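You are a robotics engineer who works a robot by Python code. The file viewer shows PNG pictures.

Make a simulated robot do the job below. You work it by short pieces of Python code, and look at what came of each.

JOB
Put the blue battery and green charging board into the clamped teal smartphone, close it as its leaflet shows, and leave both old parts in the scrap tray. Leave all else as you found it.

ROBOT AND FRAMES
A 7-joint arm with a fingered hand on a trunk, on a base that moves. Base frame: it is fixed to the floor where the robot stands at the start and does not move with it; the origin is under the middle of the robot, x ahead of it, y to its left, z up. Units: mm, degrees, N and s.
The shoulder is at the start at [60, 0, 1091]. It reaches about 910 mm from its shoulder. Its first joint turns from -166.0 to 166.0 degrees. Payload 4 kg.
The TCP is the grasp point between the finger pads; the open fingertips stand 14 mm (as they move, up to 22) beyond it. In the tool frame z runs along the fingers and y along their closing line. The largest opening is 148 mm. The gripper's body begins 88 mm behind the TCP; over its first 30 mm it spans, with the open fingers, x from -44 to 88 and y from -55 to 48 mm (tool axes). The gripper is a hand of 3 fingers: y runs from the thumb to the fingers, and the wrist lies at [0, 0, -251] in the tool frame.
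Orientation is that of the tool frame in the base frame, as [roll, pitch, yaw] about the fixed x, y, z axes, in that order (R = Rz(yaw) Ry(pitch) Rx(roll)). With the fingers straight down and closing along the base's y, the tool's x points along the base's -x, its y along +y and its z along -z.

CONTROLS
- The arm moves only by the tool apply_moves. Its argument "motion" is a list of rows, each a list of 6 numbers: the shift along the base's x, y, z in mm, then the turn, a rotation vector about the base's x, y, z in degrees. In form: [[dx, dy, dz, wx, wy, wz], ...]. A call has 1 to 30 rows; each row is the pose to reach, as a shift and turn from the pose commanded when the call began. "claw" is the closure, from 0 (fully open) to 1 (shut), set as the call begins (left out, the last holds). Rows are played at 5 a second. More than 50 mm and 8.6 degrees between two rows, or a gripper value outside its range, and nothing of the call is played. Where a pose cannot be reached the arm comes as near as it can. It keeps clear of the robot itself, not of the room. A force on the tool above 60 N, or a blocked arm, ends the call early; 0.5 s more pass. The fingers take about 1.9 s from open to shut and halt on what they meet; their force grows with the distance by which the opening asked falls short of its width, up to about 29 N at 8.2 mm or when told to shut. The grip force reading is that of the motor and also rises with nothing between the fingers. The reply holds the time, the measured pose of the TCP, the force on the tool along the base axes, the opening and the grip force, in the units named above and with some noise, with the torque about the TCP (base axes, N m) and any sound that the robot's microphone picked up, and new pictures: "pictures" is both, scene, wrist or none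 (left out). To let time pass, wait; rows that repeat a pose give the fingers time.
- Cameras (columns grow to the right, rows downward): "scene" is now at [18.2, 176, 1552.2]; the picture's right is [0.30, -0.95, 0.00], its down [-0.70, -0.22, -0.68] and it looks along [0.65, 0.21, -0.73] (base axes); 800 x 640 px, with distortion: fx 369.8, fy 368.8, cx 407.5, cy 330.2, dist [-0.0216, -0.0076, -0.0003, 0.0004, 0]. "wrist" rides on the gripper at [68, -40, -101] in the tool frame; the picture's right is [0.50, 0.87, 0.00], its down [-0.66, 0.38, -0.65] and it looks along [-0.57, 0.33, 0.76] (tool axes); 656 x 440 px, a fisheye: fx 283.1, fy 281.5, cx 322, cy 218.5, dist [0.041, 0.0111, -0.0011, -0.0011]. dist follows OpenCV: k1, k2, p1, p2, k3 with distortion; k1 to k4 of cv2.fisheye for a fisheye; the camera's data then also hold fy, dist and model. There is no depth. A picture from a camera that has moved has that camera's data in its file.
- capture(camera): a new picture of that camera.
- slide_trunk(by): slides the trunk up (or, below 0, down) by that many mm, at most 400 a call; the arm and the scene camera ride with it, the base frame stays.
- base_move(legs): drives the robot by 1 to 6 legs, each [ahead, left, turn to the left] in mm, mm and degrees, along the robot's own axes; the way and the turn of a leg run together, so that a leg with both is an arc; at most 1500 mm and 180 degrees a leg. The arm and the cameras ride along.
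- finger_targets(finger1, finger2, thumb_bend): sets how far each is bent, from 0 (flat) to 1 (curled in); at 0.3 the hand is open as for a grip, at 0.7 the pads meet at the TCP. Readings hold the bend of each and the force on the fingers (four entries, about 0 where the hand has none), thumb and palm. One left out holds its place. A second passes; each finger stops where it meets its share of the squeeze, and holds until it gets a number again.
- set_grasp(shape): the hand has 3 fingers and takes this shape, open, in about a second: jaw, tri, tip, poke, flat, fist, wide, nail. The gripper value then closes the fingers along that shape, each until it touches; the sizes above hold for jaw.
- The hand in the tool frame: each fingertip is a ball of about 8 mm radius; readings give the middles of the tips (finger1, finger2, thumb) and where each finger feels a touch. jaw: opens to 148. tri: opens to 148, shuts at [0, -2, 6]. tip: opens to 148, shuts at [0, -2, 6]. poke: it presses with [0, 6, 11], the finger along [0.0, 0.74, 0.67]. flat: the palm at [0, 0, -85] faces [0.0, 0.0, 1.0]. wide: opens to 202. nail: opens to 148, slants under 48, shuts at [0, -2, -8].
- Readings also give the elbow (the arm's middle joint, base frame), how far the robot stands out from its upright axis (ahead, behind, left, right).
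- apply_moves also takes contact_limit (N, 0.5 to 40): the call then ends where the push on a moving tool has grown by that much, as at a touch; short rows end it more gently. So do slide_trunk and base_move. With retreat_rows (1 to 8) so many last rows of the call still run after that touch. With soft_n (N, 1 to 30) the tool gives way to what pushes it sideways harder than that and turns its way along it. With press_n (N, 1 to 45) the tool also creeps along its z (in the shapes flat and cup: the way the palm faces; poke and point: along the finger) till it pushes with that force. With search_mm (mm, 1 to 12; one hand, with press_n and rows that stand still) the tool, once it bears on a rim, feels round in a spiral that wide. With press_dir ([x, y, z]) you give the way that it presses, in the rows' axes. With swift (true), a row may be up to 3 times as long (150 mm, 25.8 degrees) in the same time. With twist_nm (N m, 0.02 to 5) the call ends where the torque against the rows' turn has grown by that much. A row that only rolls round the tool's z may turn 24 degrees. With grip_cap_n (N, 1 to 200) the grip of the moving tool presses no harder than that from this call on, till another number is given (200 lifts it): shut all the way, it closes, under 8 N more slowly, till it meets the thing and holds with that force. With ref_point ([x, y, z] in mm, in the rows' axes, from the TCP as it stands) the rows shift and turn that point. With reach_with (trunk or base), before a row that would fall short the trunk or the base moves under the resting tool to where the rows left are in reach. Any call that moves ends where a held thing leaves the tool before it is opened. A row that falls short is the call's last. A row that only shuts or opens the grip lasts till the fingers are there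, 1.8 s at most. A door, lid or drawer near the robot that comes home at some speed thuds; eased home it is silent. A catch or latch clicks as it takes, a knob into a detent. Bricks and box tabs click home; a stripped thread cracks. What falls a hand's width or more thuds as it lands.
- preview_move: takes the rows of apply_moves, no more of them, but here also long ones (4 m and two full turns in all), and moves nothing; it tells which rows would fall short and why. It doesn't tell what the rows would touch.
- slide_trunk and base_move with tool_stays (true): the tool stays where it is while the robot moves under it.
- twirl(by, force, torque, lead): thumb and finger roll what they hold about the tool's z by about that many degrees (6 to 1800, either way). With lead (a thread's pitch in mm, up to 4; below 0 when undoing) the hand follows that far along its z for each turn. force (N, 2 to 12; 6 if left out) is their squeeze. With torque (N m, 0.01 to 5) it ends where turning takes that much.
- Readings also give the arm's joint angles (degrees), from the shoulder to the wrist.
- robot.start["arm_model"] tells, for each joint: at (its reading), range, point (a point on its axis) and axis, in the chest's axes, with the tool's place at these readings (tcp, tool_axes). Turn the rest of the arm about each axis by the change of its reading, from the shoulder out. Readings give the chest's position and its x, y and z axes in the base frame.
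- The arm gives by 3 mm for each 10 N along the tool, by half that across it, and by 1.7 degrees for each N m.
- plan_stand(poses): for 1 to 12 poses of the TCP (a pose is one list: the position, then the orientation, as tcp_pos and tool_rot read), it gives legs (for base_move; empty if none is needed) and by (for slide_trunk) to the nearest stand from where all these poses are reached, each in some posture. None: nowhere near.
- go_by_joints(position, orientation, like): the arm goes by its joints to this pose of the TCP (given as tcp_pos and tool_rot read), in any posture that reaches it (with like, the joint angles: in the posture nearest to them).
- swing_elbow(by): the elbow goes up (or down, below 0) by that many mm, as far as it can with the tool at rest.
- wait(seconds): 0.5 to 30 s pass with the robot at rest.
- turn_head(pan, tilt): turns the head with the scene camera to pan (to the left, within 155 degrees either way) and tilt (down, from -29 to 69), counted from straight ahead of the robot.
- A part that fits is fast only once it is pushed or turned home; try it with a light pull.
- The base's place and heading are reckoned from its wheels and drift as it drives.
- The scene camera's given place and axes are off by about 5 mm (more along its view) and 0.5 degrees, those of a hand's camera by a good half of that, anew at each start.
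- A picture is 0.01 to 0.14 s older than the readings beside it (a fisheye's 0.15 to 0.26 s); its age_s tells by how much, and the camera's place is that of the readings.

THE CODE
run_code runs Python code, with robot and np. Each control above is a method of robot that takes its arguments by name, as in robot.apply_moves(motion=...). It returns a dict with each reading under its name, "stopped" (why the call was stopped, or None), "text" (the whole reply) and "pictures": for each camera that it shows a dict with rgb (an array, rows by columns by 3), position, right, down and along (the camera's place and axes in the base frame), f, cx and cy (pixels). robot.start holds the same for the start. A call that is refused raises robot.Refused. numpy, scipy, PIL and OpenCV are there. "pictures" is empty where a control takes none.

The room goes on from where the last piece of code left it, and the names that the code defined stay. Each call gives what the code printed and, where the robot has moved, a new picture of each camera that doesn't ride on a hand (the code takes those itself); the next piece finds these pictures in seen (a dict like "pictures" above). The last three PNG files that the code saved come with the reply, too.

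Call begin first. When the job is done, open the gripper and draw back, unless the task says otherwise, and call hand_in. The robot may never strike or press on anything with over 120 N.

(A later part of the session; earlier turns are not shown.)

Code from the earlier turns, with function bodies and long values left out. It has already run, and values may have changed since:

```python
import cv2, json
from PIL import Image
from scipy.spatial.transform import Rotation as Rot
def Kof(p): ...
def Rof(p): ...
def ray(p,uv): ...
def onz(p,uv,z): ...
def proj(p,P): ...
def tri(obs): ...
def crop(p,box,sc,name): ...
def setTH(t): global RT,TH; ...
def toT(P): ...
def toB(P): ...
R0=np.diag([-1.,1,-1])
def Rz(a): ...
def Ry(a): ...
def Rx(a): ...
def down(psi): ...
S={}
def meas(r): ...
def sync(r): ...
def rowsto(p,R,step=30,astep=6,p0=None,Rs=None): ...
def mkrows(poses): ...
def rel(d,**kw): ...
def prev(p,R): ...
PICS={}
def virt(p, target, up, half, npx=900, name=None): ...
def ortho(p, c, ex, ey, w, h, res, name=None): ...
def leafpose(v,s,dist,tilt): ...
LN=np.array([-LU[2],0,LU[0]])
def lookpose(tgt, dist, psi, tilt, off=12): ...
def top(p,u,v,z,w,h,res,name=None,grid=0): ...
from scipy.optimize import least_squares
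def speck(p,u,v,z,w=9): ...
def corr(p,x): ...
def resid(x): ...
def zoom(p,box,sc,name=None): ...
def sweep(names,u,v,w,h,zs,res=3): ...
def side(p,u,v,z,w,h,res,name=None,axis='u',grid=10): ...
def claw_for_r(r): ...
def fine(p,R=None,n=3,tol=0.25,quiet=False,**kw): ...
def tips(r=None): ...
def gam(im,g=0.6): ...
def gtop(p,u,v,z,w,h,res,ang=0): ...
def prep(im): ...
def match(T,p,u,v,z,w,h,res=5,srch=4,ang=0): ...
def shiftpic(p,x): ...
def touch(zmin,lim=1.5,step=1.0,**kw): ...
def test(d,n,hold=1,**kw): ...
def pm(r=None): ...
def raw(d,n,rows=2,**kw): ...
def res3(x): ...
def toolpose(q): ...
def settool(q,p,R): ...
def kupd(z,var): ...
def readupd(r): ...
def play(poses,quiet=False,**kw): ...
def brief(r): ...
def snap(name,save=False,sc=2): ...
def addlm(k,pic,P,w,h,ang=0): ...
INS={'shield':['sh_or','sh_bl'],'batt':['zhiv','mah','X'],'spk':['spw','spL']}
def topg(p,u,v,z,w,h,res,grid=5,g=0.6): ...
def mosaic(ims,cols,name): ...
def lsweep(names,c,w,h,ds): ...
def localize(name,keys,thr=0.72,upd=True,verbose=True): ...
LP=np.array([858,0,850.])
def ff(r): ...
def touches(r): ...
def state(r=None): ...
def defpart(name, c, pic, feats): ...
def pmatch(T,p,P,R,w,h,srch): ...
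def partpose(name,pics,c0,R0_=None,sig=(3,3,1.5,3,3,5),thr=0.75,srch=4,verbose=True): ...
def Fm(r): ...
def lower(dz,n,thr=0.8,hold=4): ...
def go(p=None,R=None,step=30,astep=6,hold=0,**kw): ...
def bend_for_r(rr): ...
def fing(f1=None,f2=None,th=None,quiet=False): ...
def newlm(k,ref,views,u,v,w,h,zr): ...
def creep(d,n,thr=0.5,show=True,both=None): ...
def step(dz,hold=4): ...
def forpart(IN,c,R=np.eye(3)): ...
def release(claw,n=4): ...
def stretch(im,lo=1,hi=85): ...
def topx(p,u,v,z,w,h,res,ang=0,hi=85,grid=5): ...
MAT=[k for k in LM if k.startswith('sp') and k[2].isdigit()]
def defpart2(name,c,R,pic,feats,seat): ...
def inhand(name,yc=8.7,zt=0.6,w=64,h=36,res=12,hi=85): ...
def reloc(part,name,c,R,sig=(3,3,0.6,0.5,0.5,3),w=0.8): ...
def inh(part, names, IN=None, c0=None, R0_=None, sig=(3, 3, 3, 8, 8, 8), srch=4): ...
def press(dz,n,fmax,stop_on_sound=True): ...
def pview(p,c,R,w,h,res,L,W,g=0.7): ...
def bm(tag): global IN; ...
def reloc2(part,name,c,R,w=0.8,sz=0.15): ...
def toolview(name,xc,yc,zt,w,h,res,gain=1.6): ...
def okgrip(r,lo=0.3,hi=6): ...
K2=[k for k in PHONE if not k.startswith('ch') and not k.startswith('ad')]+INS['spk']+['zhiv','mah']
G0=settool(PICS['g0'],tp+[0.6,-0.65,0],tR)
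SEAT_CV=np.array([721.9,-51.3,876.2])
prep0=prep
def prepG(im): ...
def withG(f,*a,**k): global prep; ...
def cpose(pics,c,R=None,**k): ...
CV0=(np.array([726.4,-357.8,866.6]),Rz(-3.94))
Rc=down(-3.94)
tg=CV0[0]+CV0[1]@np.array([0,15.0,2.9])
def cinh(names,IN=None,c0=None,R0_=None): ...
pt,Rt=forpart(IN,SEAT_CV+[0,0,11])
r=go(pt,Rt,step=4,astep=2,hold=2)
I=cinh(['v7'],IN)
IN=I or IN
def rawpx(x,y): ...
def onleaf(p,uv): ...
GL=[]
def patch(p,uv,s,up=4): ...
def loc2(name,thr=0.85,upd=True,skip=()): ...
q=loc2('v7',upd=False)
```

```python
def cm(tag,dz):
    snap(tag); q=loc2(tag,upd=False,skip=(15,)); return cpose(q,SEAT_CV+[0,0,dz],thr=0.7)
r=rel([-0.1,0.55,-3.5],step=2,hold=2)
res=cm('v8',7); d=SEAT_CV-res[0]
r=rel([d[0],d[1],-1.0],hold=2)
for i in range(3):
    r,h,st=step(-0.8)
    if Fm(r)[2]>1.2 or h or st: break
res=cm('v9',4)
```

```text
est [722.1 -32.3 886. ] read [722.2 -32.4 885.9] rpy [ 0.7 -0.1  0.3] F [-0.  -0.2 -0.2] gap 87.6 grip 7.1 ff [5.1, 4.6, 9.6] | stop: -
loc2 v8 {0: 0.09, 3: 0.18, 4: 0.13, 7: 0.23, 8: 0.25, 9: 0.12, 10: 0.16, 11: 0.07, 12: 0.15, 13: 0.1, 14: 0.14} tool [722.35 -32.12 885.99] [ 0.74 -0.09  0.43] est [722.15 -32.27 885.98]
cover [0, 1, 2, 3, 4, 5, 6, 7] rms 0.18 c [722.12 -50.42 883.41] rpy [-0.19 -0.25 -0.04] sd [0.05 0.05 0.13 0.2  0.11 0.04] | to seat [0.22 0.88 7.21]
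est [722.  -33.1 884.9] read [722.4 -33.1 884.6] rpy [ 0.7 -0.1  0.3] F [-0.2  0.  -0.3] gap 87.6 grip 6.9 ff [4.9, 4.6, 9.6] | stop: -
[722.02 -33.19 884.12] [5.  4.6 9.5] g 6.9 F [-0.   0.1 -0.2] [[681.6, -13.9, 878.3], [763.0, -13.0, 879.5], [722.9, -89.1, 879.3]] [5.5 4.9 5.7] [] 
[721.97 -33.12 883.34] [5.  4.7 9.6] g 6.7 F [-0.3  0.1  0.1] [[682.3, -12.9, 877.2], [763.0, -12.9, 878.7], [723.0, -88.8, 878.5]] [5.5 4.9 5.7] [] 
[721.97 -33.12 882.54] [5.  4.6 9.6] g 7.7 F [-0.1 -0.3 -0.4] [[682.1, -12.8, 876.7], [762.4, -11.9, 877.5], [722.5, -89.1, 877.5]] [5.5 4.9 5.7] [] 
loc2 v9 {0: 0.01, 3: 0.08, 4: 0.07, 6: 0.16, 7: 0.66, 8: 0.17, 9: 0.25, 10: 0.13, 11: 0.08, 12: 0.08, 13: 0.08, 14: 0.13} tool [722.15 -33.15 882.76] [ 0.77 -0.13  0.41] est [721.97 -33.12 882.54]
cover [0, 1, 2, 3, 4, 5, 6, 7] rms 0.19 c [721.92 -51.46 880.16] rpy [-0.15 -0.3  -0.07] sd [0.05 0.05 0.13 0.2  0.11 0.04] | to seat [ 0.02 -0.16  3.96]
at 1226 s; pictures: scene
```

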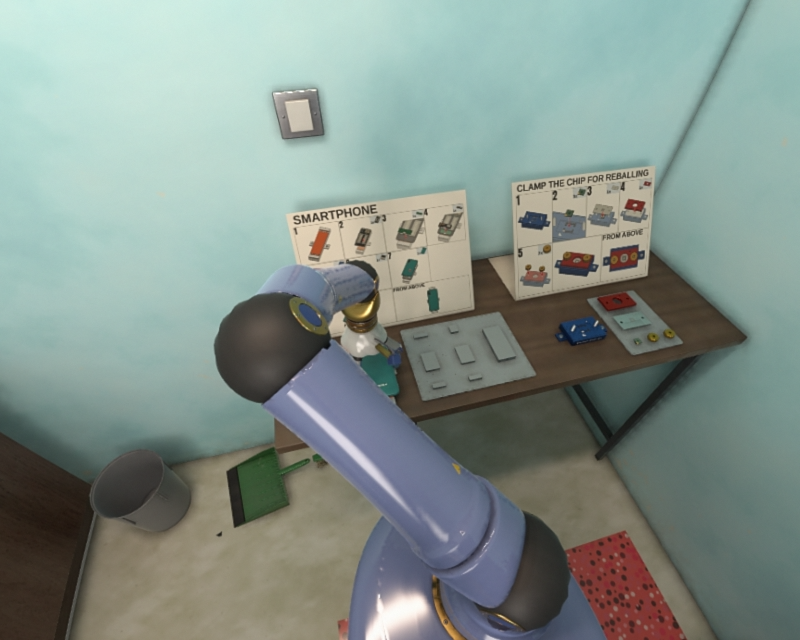

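```python
r=rel([0,0.1,-0.6],hold=1)
H=[]
for i in range(10):
    r,h,st=step(-0.5); H+=h
    if Fm(r)[2]>3 or h or st: break
res=cm('v10',1)
zoom(PICS['v10'],(0,0,656,440),2,'v10.png')
```

```text
est [722.  -32.9 881.8] read [722.3 -32.3 880.4] rpy [ 0.7 -0.1  0.3] F [-0.1  0.5  0.1] gap 87.6 grip 7.1 ff [5.0, 4.6, 9.5] | stop: -
[722.   -32.94 881.27] [5.  4.6 9.5] g 7.4 F [ 0.5 -0.1 -0.2] [[682.0, -12.9, 875.2], [763.1, -12.7, 876.8], [722.1, -88.7, 876.8]] [5.5 4.9 5.7] [] 
[722.   -32.94 880.77] [5.  4.7 9.6] g 7.0 F [-0.3  0.4 -0.3] [[681.6, -13.4, 874.8], [763.0, -12.6, 876.5], [722.4, -87.5, 875.9]] [5.5 4.9 5.7] [] 
[722.   -32.94 880.27] [4.9 4.6 9.6] g 7.4 F [ 0.2 -0.2 -0.1] [[682.1, -13.7, 874.7], [762.4, -12.9, 876.2], [721.7, -89.3, 875.2]] [5.5 4.9 5.7] [] 
[722.02 -32.9  879.74] [5.  4.7 9.7] g 7.3 F [ 0.1  0.5 -0.2] [[681.6, -13.3, 873.9], [762.7, -12.7, 875.0], [723.2, -88.9, 875.3]] [5.5 4.9 5.7] [] 
[722.02 -32.9  879.24] [5.  4.7 9.7] g 6.9 F [ 0.   0.2 -0.1] [[680.9, -13.2, 872.9], [762.8, -12.5, 874.6], [722.4, -88.9, 874.3]] [5.5 4.9 5.7] [] 
[722.04 -32.84 878.8 ] [5.  4.6 9.7] g 6.7 F [ 0.4  0.3 -0.6] [[682.2, -12.7, 872.5], [763.8, -12.0, 873.9], [723.2, -88.6, 875.0]] [5.5 4.9 5.7] [] 
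[722.1  -32.85 878.27] [5.  4.6 9.5] g 7.1 F [-0.2  0.3 -0.2] [[681.8, -13.4, 873.0], [762.8, -12.2, 873.1], [722.6, -88.8, 873.6]] [5.5 4.9 5.7] [] 
[722.11 -32.85 877.72] [5.  4.5 9.5] g 6.8 F [-0.2  0.5  1.7] [[682.1, -13.6, 872.5], [761.8, -11.9, 873.0], [723.1, -88.9, 873.1]] [6.4 4.9 5.7] [] 
[722.11 -32.85 877.22] [5.  4.5 9.7] g 6.6 F [0.  0.1 2.2] [[681.7, -13.9, 871.9], [762.8, -12.6, 872.8], [722.7, -88.7, 872.5]] [6.4 4.9 5.7] [] 
[722.01 -32.91 876.74] [5.2 4.7 9.1] g 7.3 F [0.3 0.6 2.9] [[681.0, -13.4, 872.3], [763.0, -11.5, 872.3], [723.0, -89.4, 872.8]] [5.6 4.9 5.7] [] 
loc2 v10 {0: 0.04, 1: 0.14, 2: 0.17, 3: 0.15, 4: 0.02, 6: 0.06, 7: 0.94, 8: 0.09, 9: 0.95, 10: 0.24, 11: 0.05, 12: 0.2, 13: 0.08, 14: 0.06} tool [722.13 -33.54 877.98] [ 0.71 -0.14  0.43] est [722.01 -32.91 876.74]
cover [0, 1, 2, 3, 4, 5, 6, 7] rms 0.18 c [722.   -51.81 876.03] rpy [-0.11  0.02 -0.01] sd [0.04 0.06 0.13 0.18 0.1  0.05] | to seat [ 0.1  -0.51 -0.17]
at 1236 s; pictures: scene, v10.png
```

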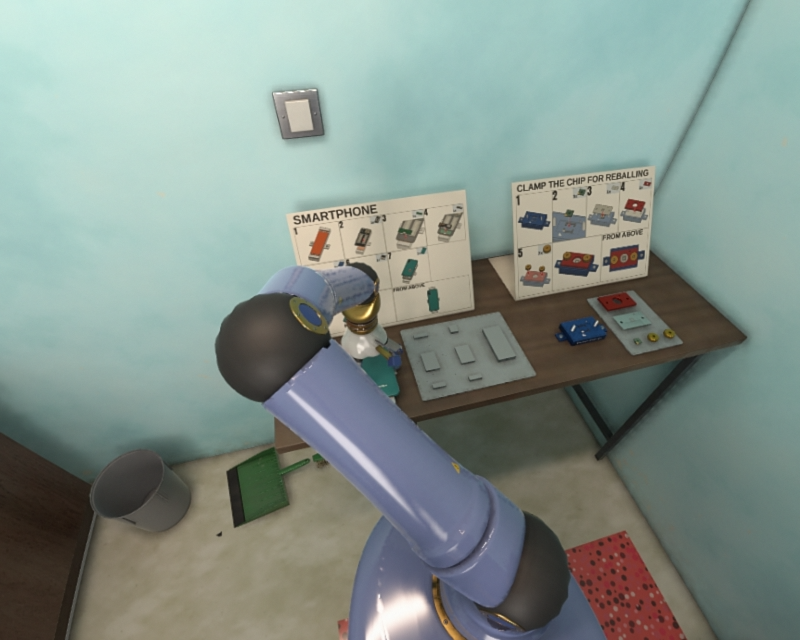

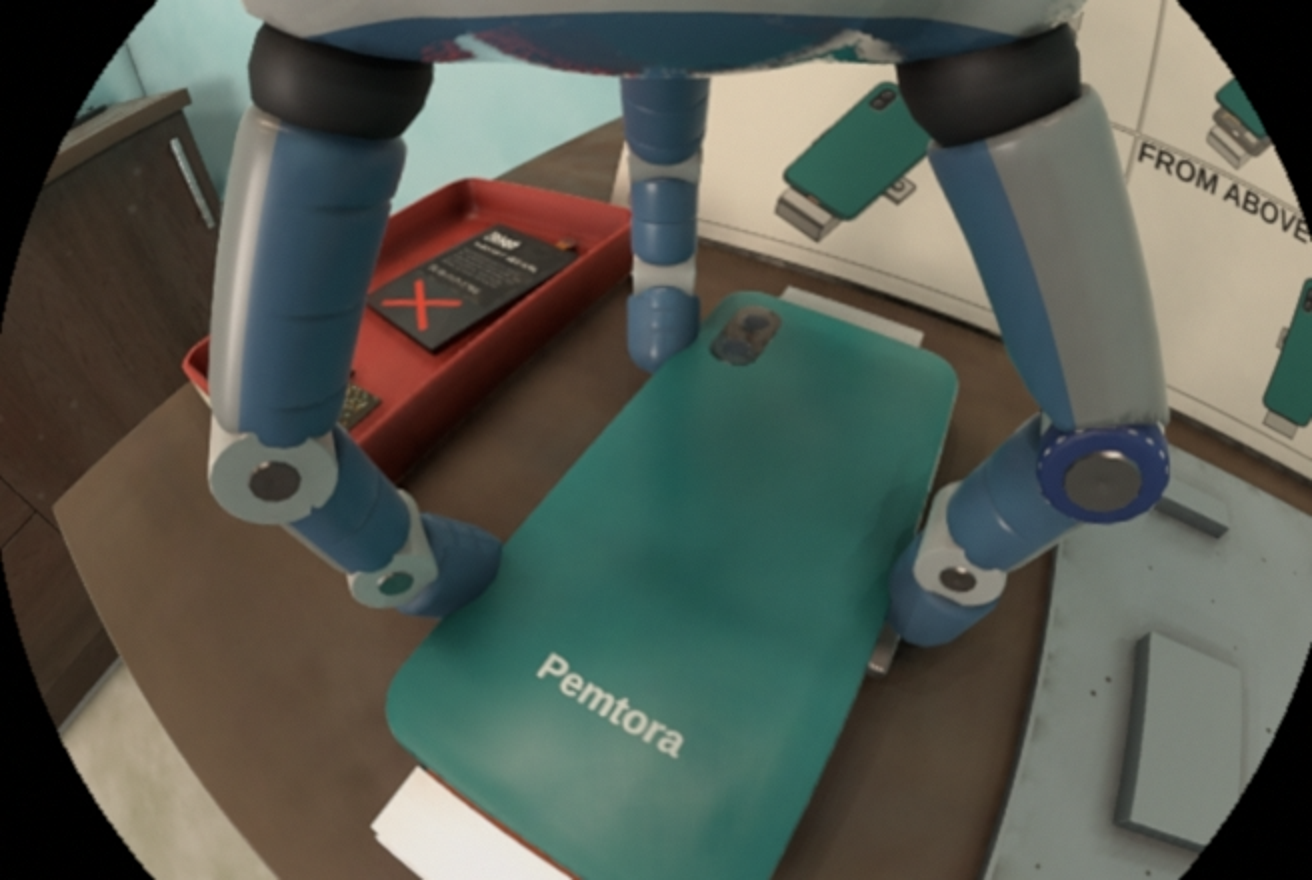

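```python
r,h,st=step(0.6)
r=rel([0,0.5,0],hold=2)
for i in range(6):
    r,h,st=step(-0.5); H+=h
    if Fm(r)[2]>5.5 or h or st: break
res=cm('v11',0)
```

```text
[721.93 -32.94 877.37] [5.  4.6 9.6] g 7.0 F [0.2 0.  1.4] [[682.3, -13.0, 872.9], [763.1, -12.7, 873.4], [722.6, -89.5, 872.9]] [5.2 4.9 5.7] [] 
est [721.9 -32.4 877.4] read [721.2 -33.1 878.6] rpy [ 0.6 -0.1  0.3] F [ 0.2 -0.3  1.3] gap 87.6 grip 6.5 ff [4.9, 4.6, 9.6] | stop: -
[721.87 -32.5  876.89] [5.1 4.6 9.6] g 6.8 F [ 0.  -0.1  2.9] [[682.2, -13.0, 872.4], [761.5, -12.0, 871.6], [722.2, -88.4, 872.3]] [5.2 4.9 5.7] [] 
[721.87 -32.5  876.39] [4.9 4.4 9.6] g 6.8 F [-0.1  0.2  2.6] [[681.0, -13.0, 871.9], [762.8, -11.2, 871.3], [722.6, -88.8, 871.6]] [5.2 4.9 5.7] [] 
[721.87 -32.5  875.89] [5.1 4.5 9.5] g 7.1 F [-0.  -0.1  2.8] [[681.3, -13.2, 871.1], [763.0, -12.3, 871.1], [722.6, -88.8, 871.4]] [5.2 4.9 5.7] [] 
[721.81 -32.55 875.41] [5.1 4.5 9.5] g 7.6 F [-0.3 -0.2  5.7] [[682.3, -13.8, 870.6], [763.1, -11.8, 871.2], [722.4, -87.9, 870.8]] [5.2 4.9 5.7] [] 
loc2 v11 {0: 0.05, 1: 0.16, 2: 0.14, 3: 0.16, 4: 0.07, 6: 0.1, 7: 0.89, 8: 0.07, 9: 1.22, 10: 0.11, 11: 0.08, 12: 0.23, 13: 0.15, 14: 0.13} tool [722.24 -33.3  877.5 ] [ 0.63 -0.16  0.41] est [721.81 -32.55 875.41]
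cover [0, 1, 2, 3, 4, 5, 6, 7] rms 0.2 c [722.   -51.76 876.01] rpy [-0.26  0.07  0.01] sd [0.04 0.06 0.13 0.19 0.1  0.05] | to seat [ 0.1  -0.46 -0.19]
at 1241 s; pictures: scene
```

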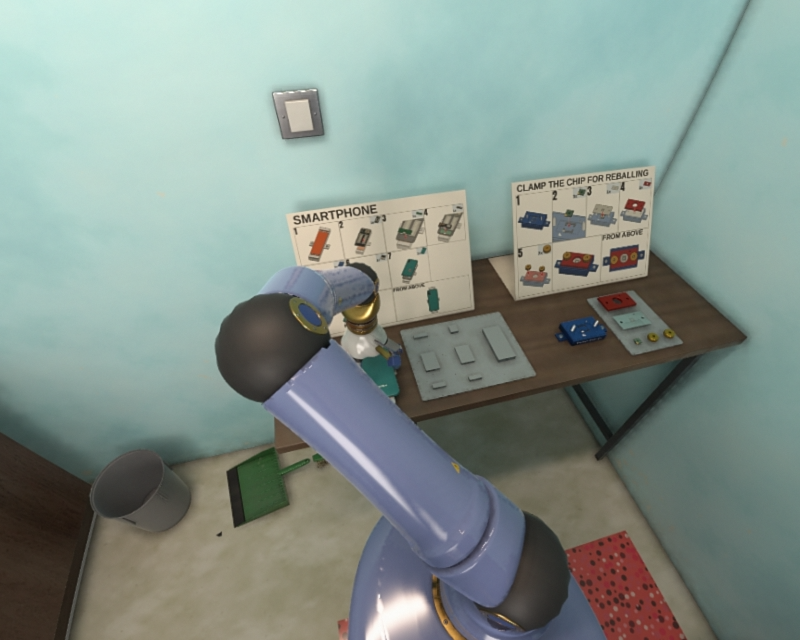

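```python
r,h,st=step(2.0)
r,h,st=step(1.6)
res=cm('v12',0.5); d=SEAT_CV-res[0]
if np.linalg.norm(d[:2])>0.2:
    r=rel([d[0],d[1],0],hold=3); res=cm('v13',0.5)
for i in range(6):
    r,h,st=step(-0.5); H+=h
    if Fm(r)[2]>1.2 or h or st: break
res=cm('v14',0)
r=release(claw_for_r(68))
res=cm('v15',0)
```

```text
[721.91 -32.51 877.4 ] [4.9 4.4 9.9] g 6.8 F [ 0.2 -0.3  2.1] [[681.6, -13.5, 873.0], [763.2, -14.3, 872.4], [722.5, -88.7, 873.2]] [5.2 4.9 5.7] [] 
[721.9  -32.59 878.91] [4.9 4.6 9.6] g 6.7 F [-0.2 -0.1  0. ] [[681.8, -12.6, 873.5], [762.7, -12.4, 873.6], [722.8, -88.2, 874.0]] [5.2 4.9 5.7] [] 
loc2 v12 {0: 0.03, 1: 0.14, 2: 0.13, 3: 0.18, 4: 0.02, 6: 0.04, 7: 1.09, 8: 0.14, 9: 1.18, 10: 0.16, 11: 0.08, 12: 0.16, 13: 0.09, 14: 0.11} tool [722.16 -32.99 878.43] [ 0.73 -0.17  0.42] est [721.9  -32.59 878.91]
cover [0, 1, 2, 3, 4, 5, 6, 7] rms 0.16 c [721.92 -51.54 876.15] rpy [-0.24  0.05  0.05] sd [0.04 0.05 0.13 0.19 0.1  0.04] | to seat [ 0.02 -0.24 -0.05]
est [721.9 -32.4 878.8] read [721.8 -33.2 878.2] rpy [ 0.6 -0.1  0.4] F [-0.3 -0.2  0.2] gap 87.5 grip 6.5 ff [5.0, 4.7, 9.6] | stop: -
loc2 v13 {0: 0.02, 1: 0.13, 2: 0.15, 3: 0.14, 4: 0.12, 6: 0.05, 7: 1.05, 8: 0.15, 9: 1.19, 10: 0.12, 11: 0.08, 12: 0.16, 13: 0.1, 14: 0.11} tool [722.15 -32.97 878.4 ] [ 0.72 -0.16  0.42] est [721.87 -32.42 878.84]
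cover [0, 1, 2, 3, 4, 5, 6, 7] rms 0.15 c [721.92 -51.52 876.13] rpy [-0.22  0.06  0.05] sd [0.04 0.05 0.13 0.19 0.1  0.04] | to seat [ 0.02 -0.22 -0.07]
[721.87 -32.42 878.34] [4.9 4.6 9.6] g 7.6 F [-0.2 -0.2  0.2] [[681.4, -13.3, 874.0], [762.5, -11.9, 873.7], [722.2, -89.3, 873.7]] [5.2 4.9 5.7] [] 
[721.86 -32.48 877.81] [4.9 4.6 9.7] g 6.6 F [ 0.2 -0.2  1.7] [[681.8, -12.7, 872.9], [762.6, -12.6, 873.6], [722.4, -88.9, 873.1]] [5.2 4.9 5.7] [] 
loc2 v14 {0: 0.03, 1: 0.14, 2: 0.11, 3: 0.14, 4: 0.06, 6: 0.05, 7: 0.95, 8: 0.14, 9: 1.28, 10: 0.15, 11: 0.08, 12: 0.21, 13: 0.04, 14: 0.11} tool [722.16 -32.92 878.14] [ 0.72 -0.14  0.43] est [721.86 -32.48 877.81]
cover [0, 1, 2, 3, 4, 5, 6, 7] rms 0.17 c [721.92 -51.5  876.06] rpy [-0.19  0.1   0.05] sd [0.04 0.05 0.13 0.19 0.1  0.04] | to seat [ 0.02 -0.2  -0.14]
est [721.8 -32.5 877.7] read [721.5 -32.1 876.6] rpy [ 0.7 -0.1  0.5] F [0.  0.2 0.3] gap 119.6 grip 0.0 ff [0.0, 0.0, 0.1] | stop: -
 tips [[662.1, 1.0, 871.9], [780.6, 2.4, 871.7], [721.9, -101.3, 869.7]] 
 touch None tool tips [[59.4, 34.0, 6.1], [-59.1, 34.2, 6.4], [0.6, -68.9, 7.3]]
loc2 v15 {0: 0.05, 1: 0.17, 2: 0.12, 3: 0.15, 4: 0.03, 6: 0.18, 7: 0.75, 8: 0.06, 9: 1.55, 10: 0.17, 11: 0.01, 13: 0.08, 14: 0.12} tool [722.27 -32.64 877.59] [ 0.76 -0.14  0.42] est [721.83 -32.45 877.69]
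cover [0, 1, 2, 3, 4, 5, 6, 7] rms 0.16 c [721.97 -51.91 876.07] rpy [-0.07  0.06  0.03] sd [0.04 0.05 0.13 0.18 0.1  0.04] | to seat [ 0.07 -0.61 -0.13]
at 1251 s; pictures: scene
```

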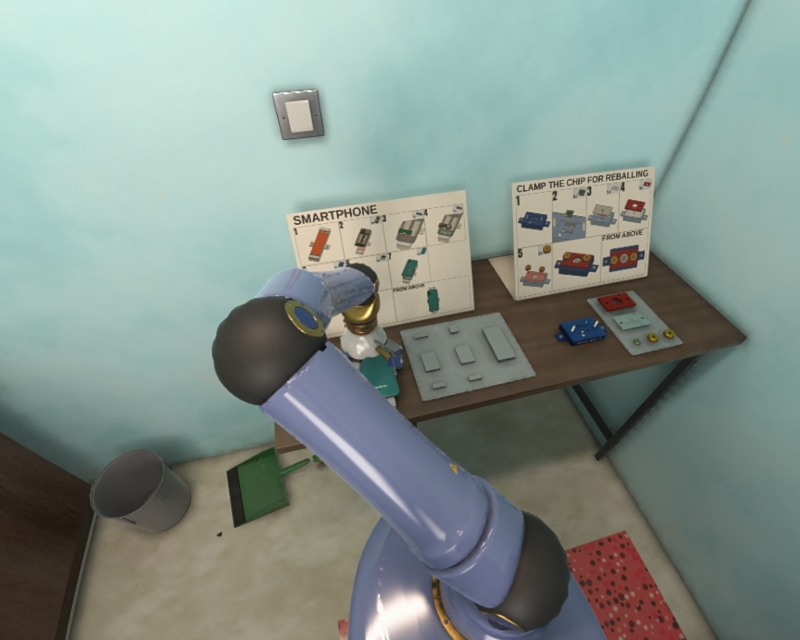

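```python
r=rel([0,0,24],step=6)
r=go([722,-51.4,901],down(0),claw=claw_for_r(13),step=6,hold=8); state(r)
r=go([722,-51.4,893.5],step=3,hold=1)
r,H=press(0.8,14,18); print(H)
```

```text
est [722.  -32.4 901.7] read [724.2 -32.3 901.4] rpy [ 0.7 -0.2  0.5] F [-0.6  0.8  0.3] gap 119.6 grip 0.1 ff [0.0, 0.0, 0.0] | stop: -
est [722.  -51.4 901. ] read [722.1 -51.  901. ] rpy [ 0.2  0.  -0.2] F [-0.1  0.1  0.1] gap 9.6 grip 0.0 ff [0.0, 0.1, 0.0] | stop: -
 tips [[711.0, -45.6, 895.7], [732.4, -45.8, 896.5], [722.1, -64.6, 895.1]] 
 touch None tool tips [[11.0, 5.8, 5.3], [-10.4, 5.6, 4.5], [-0.1, -13.2, 5.9]]
est [722.1 -51.4 893.6] read [722.9 -51.5 894.3] rpy [ 0.2  0.  -0.2] F [ 0.6 -0.4  0. ] gap 9.6 grip 0.1 ff [0.1, 0.0, 0.0] | stop: -
[722.08 -51.41 892.77] [0.  0.  0.1] g 0.1 F [ 0.2 -0.2 -0.2] None [6.6 5.9 5.9] [] 
[721.98 -51.5  892.02] [0.  0.  0.2] g 0.2 F [ 0.1 -0.2 -0.2] None [6.6 5.9 5.9] [] 
[721.9  -51.54 891.31] [0.  0.  0.2] g 0.1 F [-0.3 -0.3  0.3] None [6.6 5.9 5.9] [] 
[721.85 -51.55 890.51] [0.1 0.  3.1] g 0.1 F [ 0.1 -0.7  3.2] [None, None, [722.1, -65.7, 875.7]] [6.6 5.9 5.9] [] 
[721.85 -51.55 889.71] [0.  0.  2.9] g 0.2 F [-0.7 -0.3  3.3] [None, None, [722.1, -65.1, 874.2]] [6.6 5.9 5.9] [] 
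[721.83 -51.59 888.92] [0.  0.  2.3] g 7.6 F [-0.1 -0.1  4.7] [None, None, [721.6, -63.7, 875.2]] [4.  4.  4.5] [] 
[721.85 -51.51 888.13] [1.8 2.  5.4] g 0.1 F [0.2 0.5 8.5] [[711.7, -47.1, 873.6], [731.7, -46.7, 872.5], [722.3, -63.8, 873.4]] [6.  5.3 5. ] ['heard: snap'] 
['heard: snap']
at 1263 s; pictures: scene
```

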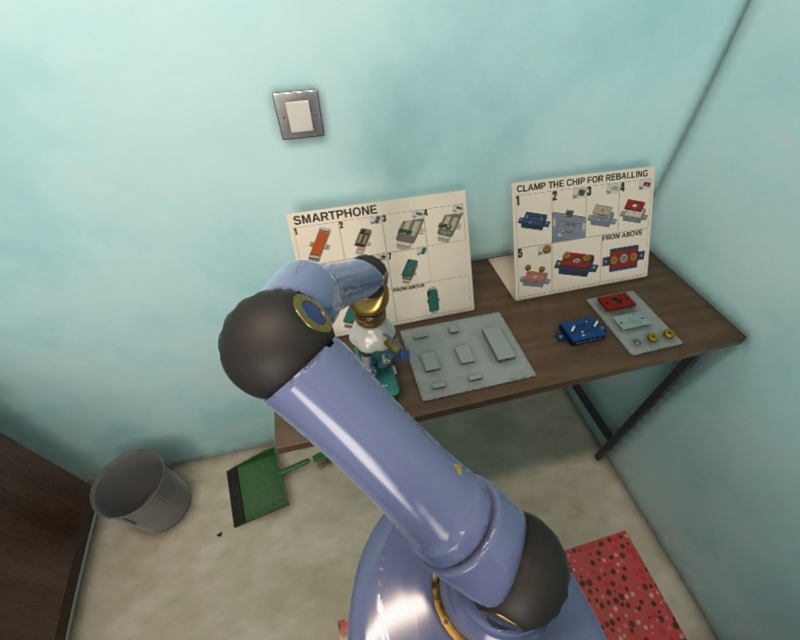

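```python
r,H=press(0.8,3,11,False); print(H)
for uu in (672,762):
    r=go([S['p'][0],-51.4,897],step=4)
    r=go([uu,-54,897],step=15,hold=1)
    r=go([uu,-54,891.5],step=3,hold=1)
    r,H=press(1.0,7,9.5,False); print(uu,H)
r=go([S['p'][0],-51.4,902],step=4)
r=go([722,-34,902],claw=claw_for_r(70),step=10,hold=10); state(r)
r=go([722,-34,878.5],step=6,hold=2,contact_limit=3)
res=cm('v16',0); zoom(PICS['v16'],(0,0,656,440),2,'v16.png')
```

```text
[721.91 -51.44 887.33] [4.  2.5 5.4] g 0.1 F [-0.6  0.6 11.6] [[711.7, -46.1, 872.2], [732.3, -47.0, 872.5], [720.6, -66.1, 872.6]] [6.  5.3 5.7] [] 
[]
est [722.  -51.4 897. ] read [722.6 -51.8 897.3] rpy [ 0.2  0.  -0.2] F [1.  0.8 0.4] gap 10.7 grip 0.1 ff [0.0, 0.0, 0.0] | stop: -
est [672.  -54.  897.1] read [672.1 -54.  897.4] rpy [-0.2 -0.1 -0.2] F [ 0.1 -0.  -0.4] gap 10.9 grip 0.0 ff [0.0, 0.0, 0.0] | stop: -
est [672.1 -54.1 891.5] read [672.5 -54.8 891.9] rpy [-0.3  0.  -0.3] F [-0.6 -0.7  0.2] gap 10.9 grip 0.2 ff [0.0, 0.0, 0.0] | stop: -
[672.11 -54.14 890.55] [1.3 0.6 0. ] g 0.1 F [-0.2  0.4  2.6] [[662.9, -47.2, 875.3], [681.0, -48.0, 875.3], None] [6.  5.9 6.2] [] 
[672.08 -54.05 889.63] [0.4 1.2 1.9] g 0.0 F [0.1 0.4 3.3] [[663.2, -47.0, 874.5], [680.2, -46.3, 874.3], [671.6, -68.3, 874.2]] [5.4 5.9 6.2] [] 
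[671.92 -54.14 888.65] [0.6 3.6 1.8] g 0.1 F [-0.5  0.4  6.4] [[664.6, -45.5, 874.0], [680.6, -46.9, 873.9], [670.9, -67.9, 873.9]] [6.  5.9 6. ] [] 
[671.86 -54.19 887.65] [6.  2.2 4.3] g 0.0 F [-0.5  0.  13. ] [[662.8, -46.9, 872.7], [680.9, -47.5, 872.7], [672.0, -68.3, 873.1]] [6.  5.9 5.7] [] 
672 []
est [671.9 -51.4 897. ] read [672.  -51.  897.3] rpy [-0.3 -0.1 -0.2] F [-0.   0.2  0.1] gap 10.8 grip 0.0 ff [0.0, 0.0, 0.1] | stop: -
est [762.2 -53.9 897.2] read [762.8 -53.6 898. ] rpy [-0.2  0.1 -0.1] F [0.4 0.2 0.2] gap 11.5 grip 0.1 ff [0.1, 0.0, 0.0] | stop: -
est [762.1 -54.  891.8] read [762.5 -54.1 893.2] rpy [-0.2  0.  -0.1] F [1.2 0.8 0.4] gap 11.5 grip 0.1 ff [0.0, 0.0, 0.3] | stop: -
[762.08 -54.01 890.8 ] [3.  0.  0.9] g 0.0 F [ 0.  -0.5  3.3] [[751.8, -48.2, 876.1], None, [761.2, -68.0, 875.8]] [6.4 5.  6. ] [] 
[762.14 -53.93 889.92] [1.9 0.  1.2] g 0.1 F [-1.1  0.8  3.2] [[752.8, -47.1, 874.8], None, [762.6, -67.5, 874.9]] [5.7 5.  6. ] [] 
[762.17 -53.89 888.98] [4.3 0.  1.4] g 0.0 F [-0.2  0.3  5.8] [[753.4, -47.5, 873.8], None, [760.8, -67.7, 875.0]] [5.7 5.  6. ] [] 
[762.16 -53.95 887.99] [5.  0.  5.5] g 0.0 F [ 0.1 -0.  11. ] [[752.2, -48.4, 872.8], None, [761.0, -67.3, 873.4]] [5.6 5.  5.4] [] 
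762 []
est [762.3 -51.6 901.7] read [763.1 -52.9 900.3] rpy [-0.3  0.  -0.3] F [ 0.   0.3 -0.1] gap 11.3 grip 0.0 ff [0.0, 0.0, 0.0] | stop: -
est [721.9 -34.1 901.8] read [721.6 -34.8 900.8] rpy [-0.3 -0.  -0.2] F [ 0.1 -0.   0.1] gap 122.3 grip 0.0 ff [0.0, 0.0, 0.0] | stop: -
 tips [[660.6, 1.1, 895.7], [782.0, 1.2, 896.7], [721.7, -104.2, 895.7]] 
 touch None tool tips [[61.3, 35.2, 6.1], [-60.1, 35.3, 5.1], [0.2, -70.1, 6.1]]
est [722.  -34.1 878.3] read [721.9 -34.5 876.9] rpy [-0.3  0.1 -0.2] F [-0.3 -0.1  0.3] gap 122.3 grip 0.2 ff [0.1, 0.1, 0.0] | stop: -
loc2 v16 {0: 0.02, 1: 0.17, 2: 0.19, 3: 0.06, 4: 0.2, 6: 0.1, 7: 0.51, 8: 0.1, 9: 0.25, 10: 0.1, 11: 0.02, 12: 0.05, 13: 0.07, 14: 0.1} tool [722.63 -34.35 877.66] [-0.16 -0.09 -0.11] est [721.99 -34.06 878.26]
cover [0, 1, 2, 3, 4, 5, 6, 7] rms 0.11 c [721.98 -51.29 876.24] rpy [-0.08  0.05  0.01] sd [0.04 0.05 0.13 0.16 0.09 0.04] | to seat [0.08 0.01 0.04]
at 1285 s; pictures: scene, v16.png
```

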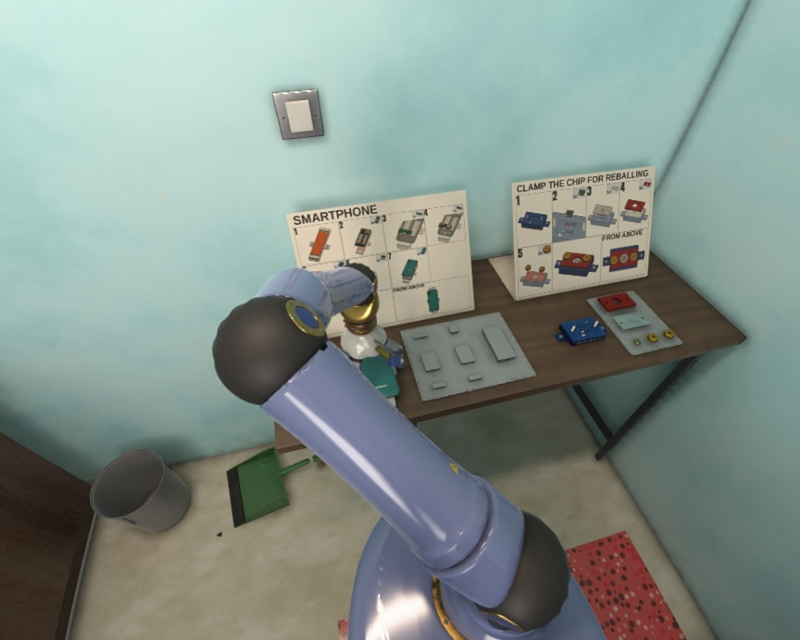

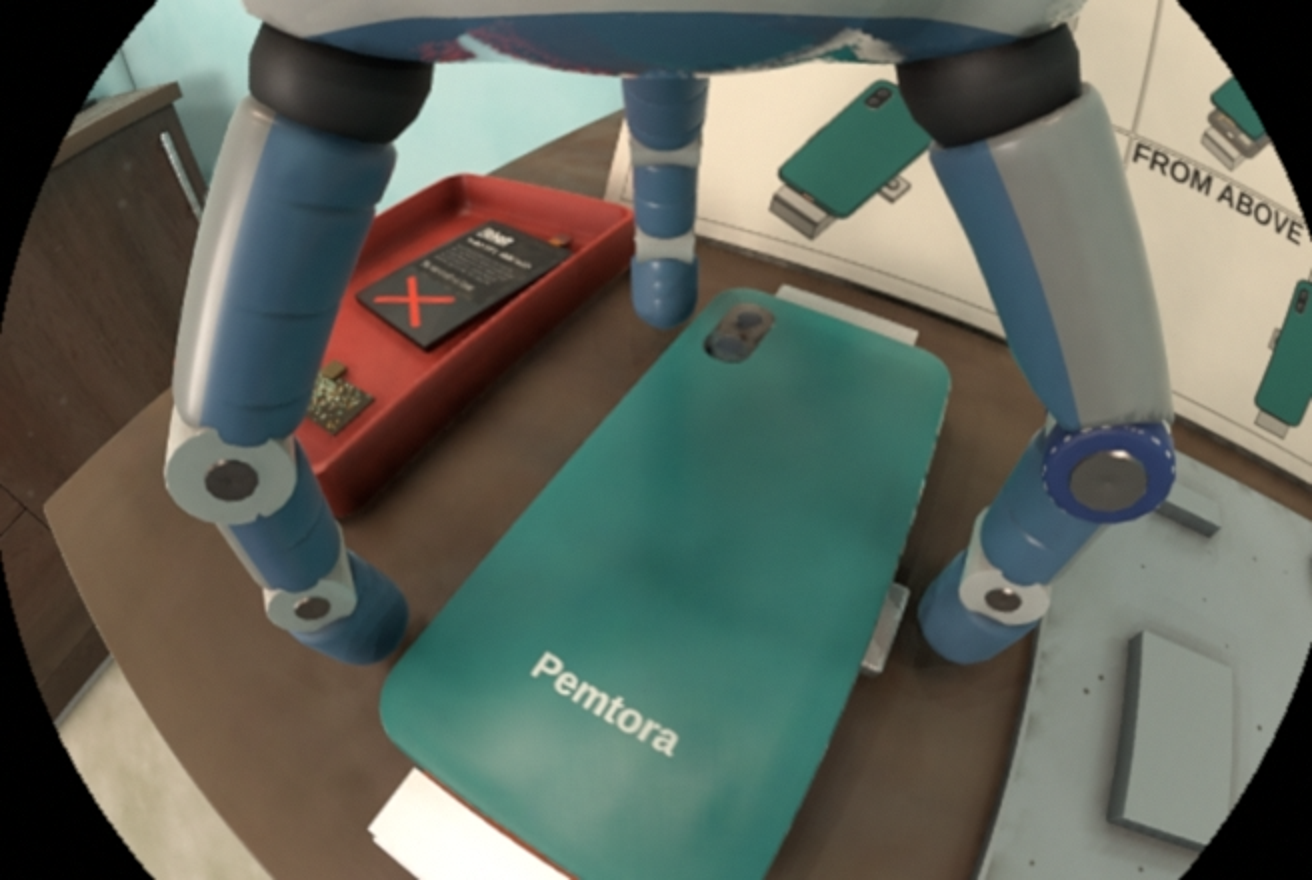

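```python
r=go([722,-34.5,878.6],hold=1)
r=go(claw=claw_for_r(50),grip_cap_n=5,hold=10); state(r)
z0=S['p'][2]; H=[]
for i in range(5):
    r,h,st=step(0.4); H+=h
    if Fm(r)[2]<-2.3 or h or st: break
r,h,st=step(z0-S['p'][2]); H+=h
r=release(claw_for_r(70)); print(H)
res=cm('v17',0)
r=rel([0,0,50],step=10)
```

```text
est [722.1 -34.5 878.6] read [723.  -34.4 878.8] rpy [-0.3 -0.  -0.2] F [-0.1 -0.7 -0.5] gap 122.3 grip 0.1 ff [0.0, 0.0, 0.0] | stop: -
est [722.  -34.4 878.5] read [720.8 -33.6 877.4] rpy [-0.2  0.  -0.2] F [0.3 1.3 0. ] gap 91.8 grip 5.1 ff [4.1, 4.8, 6.4] | stop: -
 tips [[678.5, -7.4, 872.7], [766.4, -7.1, 873.2], [722.0, -95.4, 872.1]] 
 touch [[677.4, -13.1, 872.1], [766.6, -13.1, 872.7], [721.8, -89.5, 875.2]] tool tips [[43.5, 27.0, 5.8], [-44.4, 27.3, 5.3], [0.0, -61.0, 6.4]]
[721.98 -34.42 878.88] [4.1 4.9 6.2] g 4.8 F [0.1 2.3 0.2] [[677.8, -13.3, 873.4], [765.5, -13.0, 873.4], [722.5, -89.5, 874.9]] [5.8 5.3 6.4] [] 
[721.99 -34.38 879.2 ] [4.2 4.8 6.2] g 5.3 F [ 0.7  2.7 -0.2] [[677.7, -13.5, 874.5], [766.1, -13.1, 873.3], [722.3, -89.8, 875.1]] [5.8 5.3 6.4] [] 
[721.99 -34.38 879.6 ] [4.2 4.8 6.2] g 4.4 F [ 0.4  2.8 -0.1] [[678.0, -12.8, 873.2], [766.1, -13.1, 873.1], [721.8, -89.0, 875.9]] [5.8 5.3 6.4] [] 
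[722.03 -34.35 879.87] [4.2 5.1 6. ] g 4.6 F [-0.8  3.3 -0.9] [[677.8, -13.8, 874.3], [765.4, -13.1, 873.4], [722.4, -89.7, 874.9]] [5.8 5.5 6.4] [] 
[722.03 -34.35 880.27] [4.3 5.2 6. ] g 5.0 F [-0.5  3.4 -1.1] [[678.2, -12.9, 874.6], [765.9, -13.4, 874.0], [722.4, -89.3, 875.6]] [5.8 5.5 6.4] [] 
[722.05 -34.32 878.45] [4.2 5.1 5.8] g 5.6 F [-0.2  3.3 -0.1] [[678.7, -13.3, 872.4], [766.2, -12.8, 872.0], [721.9, -88.8, 874.1]] [5.8 5.5 6.4] [] 
est [722.  -34.3 878.4] read [721.7 -34.2 878.3] rpy [-0.3 -0.  -0.2] F [-0.   0.7 -0.1] gap 126.0 grip 0.1 ff [0.1, 0.0, 0.1] | stop: -
 tips [[660.7, 0.5, 871.7], [783.3, 0.6, 872.3], [722.1, -103.8, 872.6]] 
 touch None tool tips [[61.3, 34.8, 6.7], [-61.3, 34.9, 6.1], [-0.1, -69.5, 5.8]]
[]
loc2 v17 {0: 0.07, 1: 0.16, 2: 0.15, 3: 0.19, 4: 0.21, 6: 0.11, 7: 0.5, 8: 0.06, 9: 0.16, 10: 0.14, 11: 0.01, 12: 0.04, 13: 0.09, 14: 0.06} tool [722.08 -34.71 878.26] [-0.17 -0.08 -0.12] est [722.02 -34.31 878.43]
cover [0, 1, 2, 3, 4, 5, 6, 7] rms 0.17 c [721.98 -51.3  876.25] rpy [-0.06  0.03 -0.01] sd [0.05 0.06 0.13 0.16 0.09 0.05] | to seat [0.08 0.   0.05]
est [722.1 -34.3 928.6] read [722.3 -34.6 929.5] rpy [-0.2  0.  -0.2] F [ 0.1  0.4 -0.2] gap 126.0 grip 0.1 ff [0.1, 0.0, 0.0] | stop: -
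at 1299 s; pictures: scene
```

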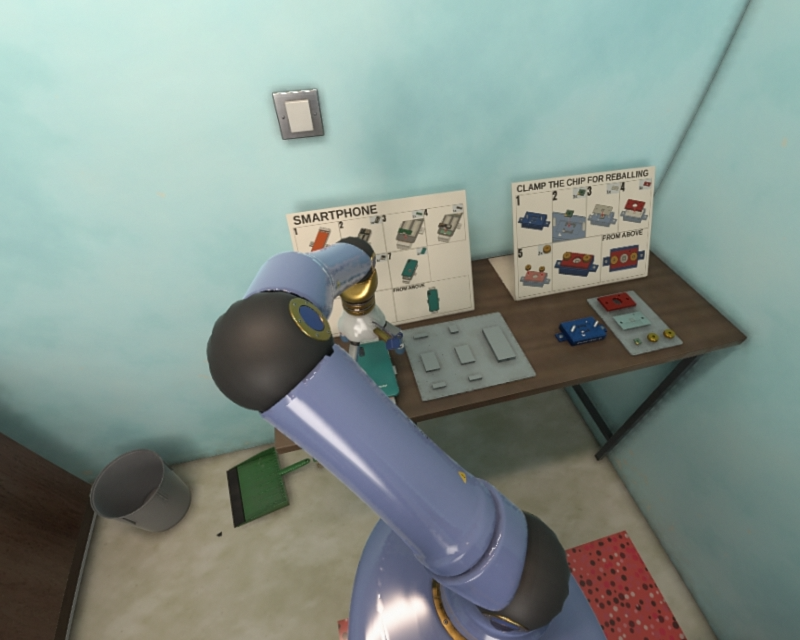

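```python
r=go([730,20,975],down(-30),claw=0.0,step=15,astep=5,hold=3)
snap('end0',True)
print(prev([660,-260,1030],down(-30)))
r=go([660,-260,1030],down(-30),step=25,astep=5,hold=2)
print(r['text'])
im=robot.capture(camera='scene')['pictures']['scene']['rgb']
Image.fromarray(im[150:470,250:730]).resize((1440,960),Image.LANCZOS).save('sc.png')
```

```text
est [730.   20.2 974.9] read [729.9  20.9 974.5] rpy [ -0.2  -0.4 -29.9] F [0.3 0.  0. ] gap 147.9 grip 0.1 ff [0.0, 0.0, 0.1] | stop: -
every row is in reach
fingertips at the last pose, as now bent (base frame): [[644.0, 60.0, 1024.0], [785.0, 41.0, 1025.0], [698.0, -71.0, 1025.0]]
est [ 659.1 -259.6 1029.5] read [ 658.5 -259.4 1029.3] rpy [ -0.2  -0.4 -29.9] F [-0.2 -0.3  0.4] gap 147.9 grip 0.1 ff [0.0, 0.0, 0.1] | stop: -
time_s: 1304.4
tcp_pos: [707.7, 9.9, 1029.3]
tool_rot: [-179.8, 0.4, 172.4]
contact_force: [0.1, -0.1, 0.0]
mean force: [-0.05, -0.33, 0.36]
wrist_torque: [0.0, 0.01, 0.01]
finger_gap: 147.9
grip_force: 0.1
shape: jaw
bend: [0.29, 0.3, 0.3]
finger forces: [0.0, 0.0, 0.0, 0.1, 0.1, 0.0]
fingertips: [[70.8, 41.3, 6.6], [-71.5, 40.6, 5.7], [-0.8, -81.9, 5.8]]
joint angles: [-40.6, 32.5, -79.3, 107.9, 34.5, 68.8, -109.5]
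elbow: [421.1, 138.3, 1367.8]
joints allow a turn about the tool's z of: [310.0, -80.0]
trunk travel left (down, up): [-522.0, 68.0]
robot x, y, heading: [250.8, -38.6, 23.4]
stands out: [533.0, 354.0, 321.0, 327.0]
chest position: [248.0, -39.1, 1086.6]
chest axes: [[0.9186, 0.3951, 0.0001], [-0.3951, 0.9186, -0.0002], [-0.0001, 0.0001, 1.0]]
head pan, tilt: [-15.0, 48.1]
at 1304 s; pictures: scene, end0.png, sc.png
```

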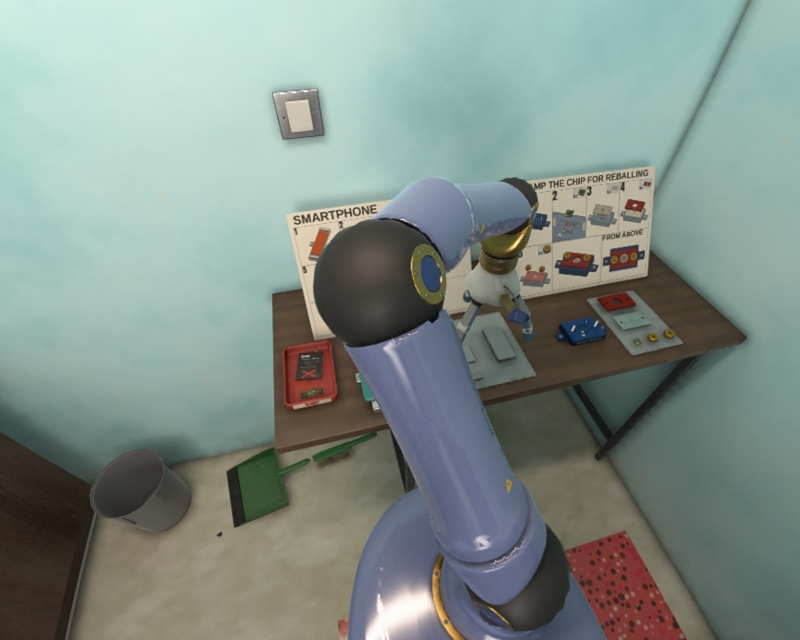

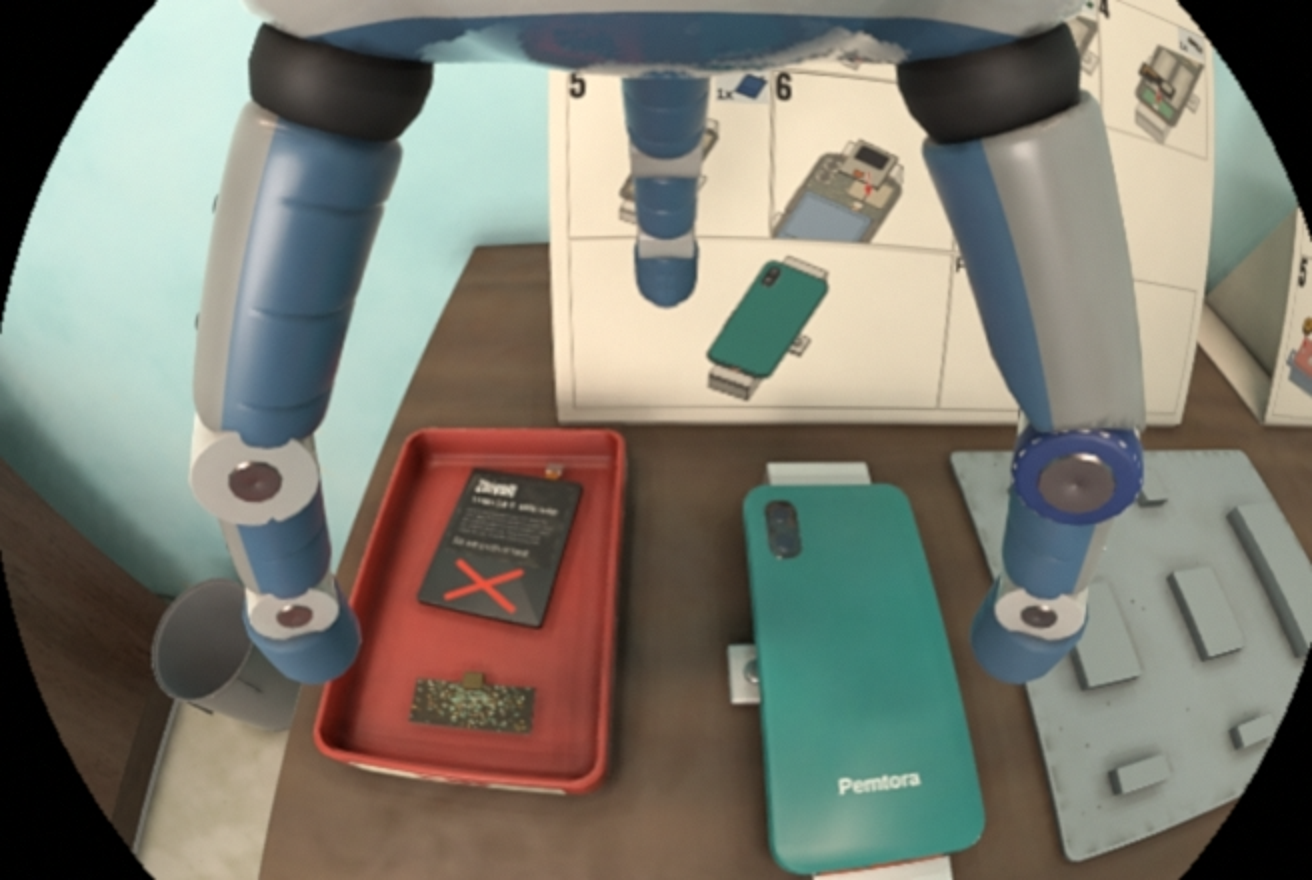

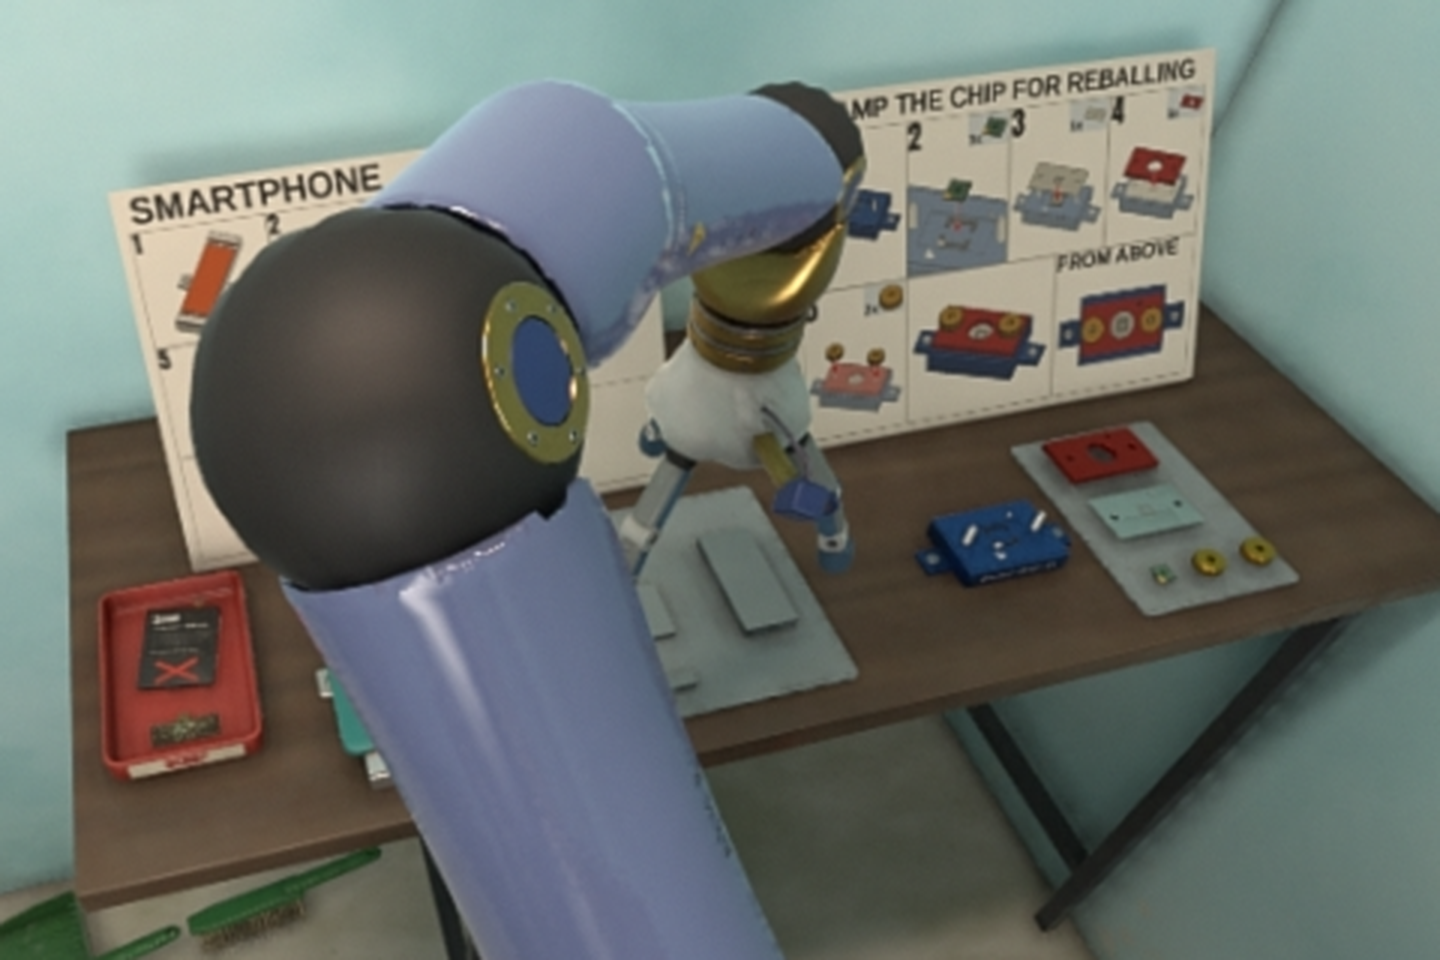

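Request:
hand_in()

```text
Handed in.
```

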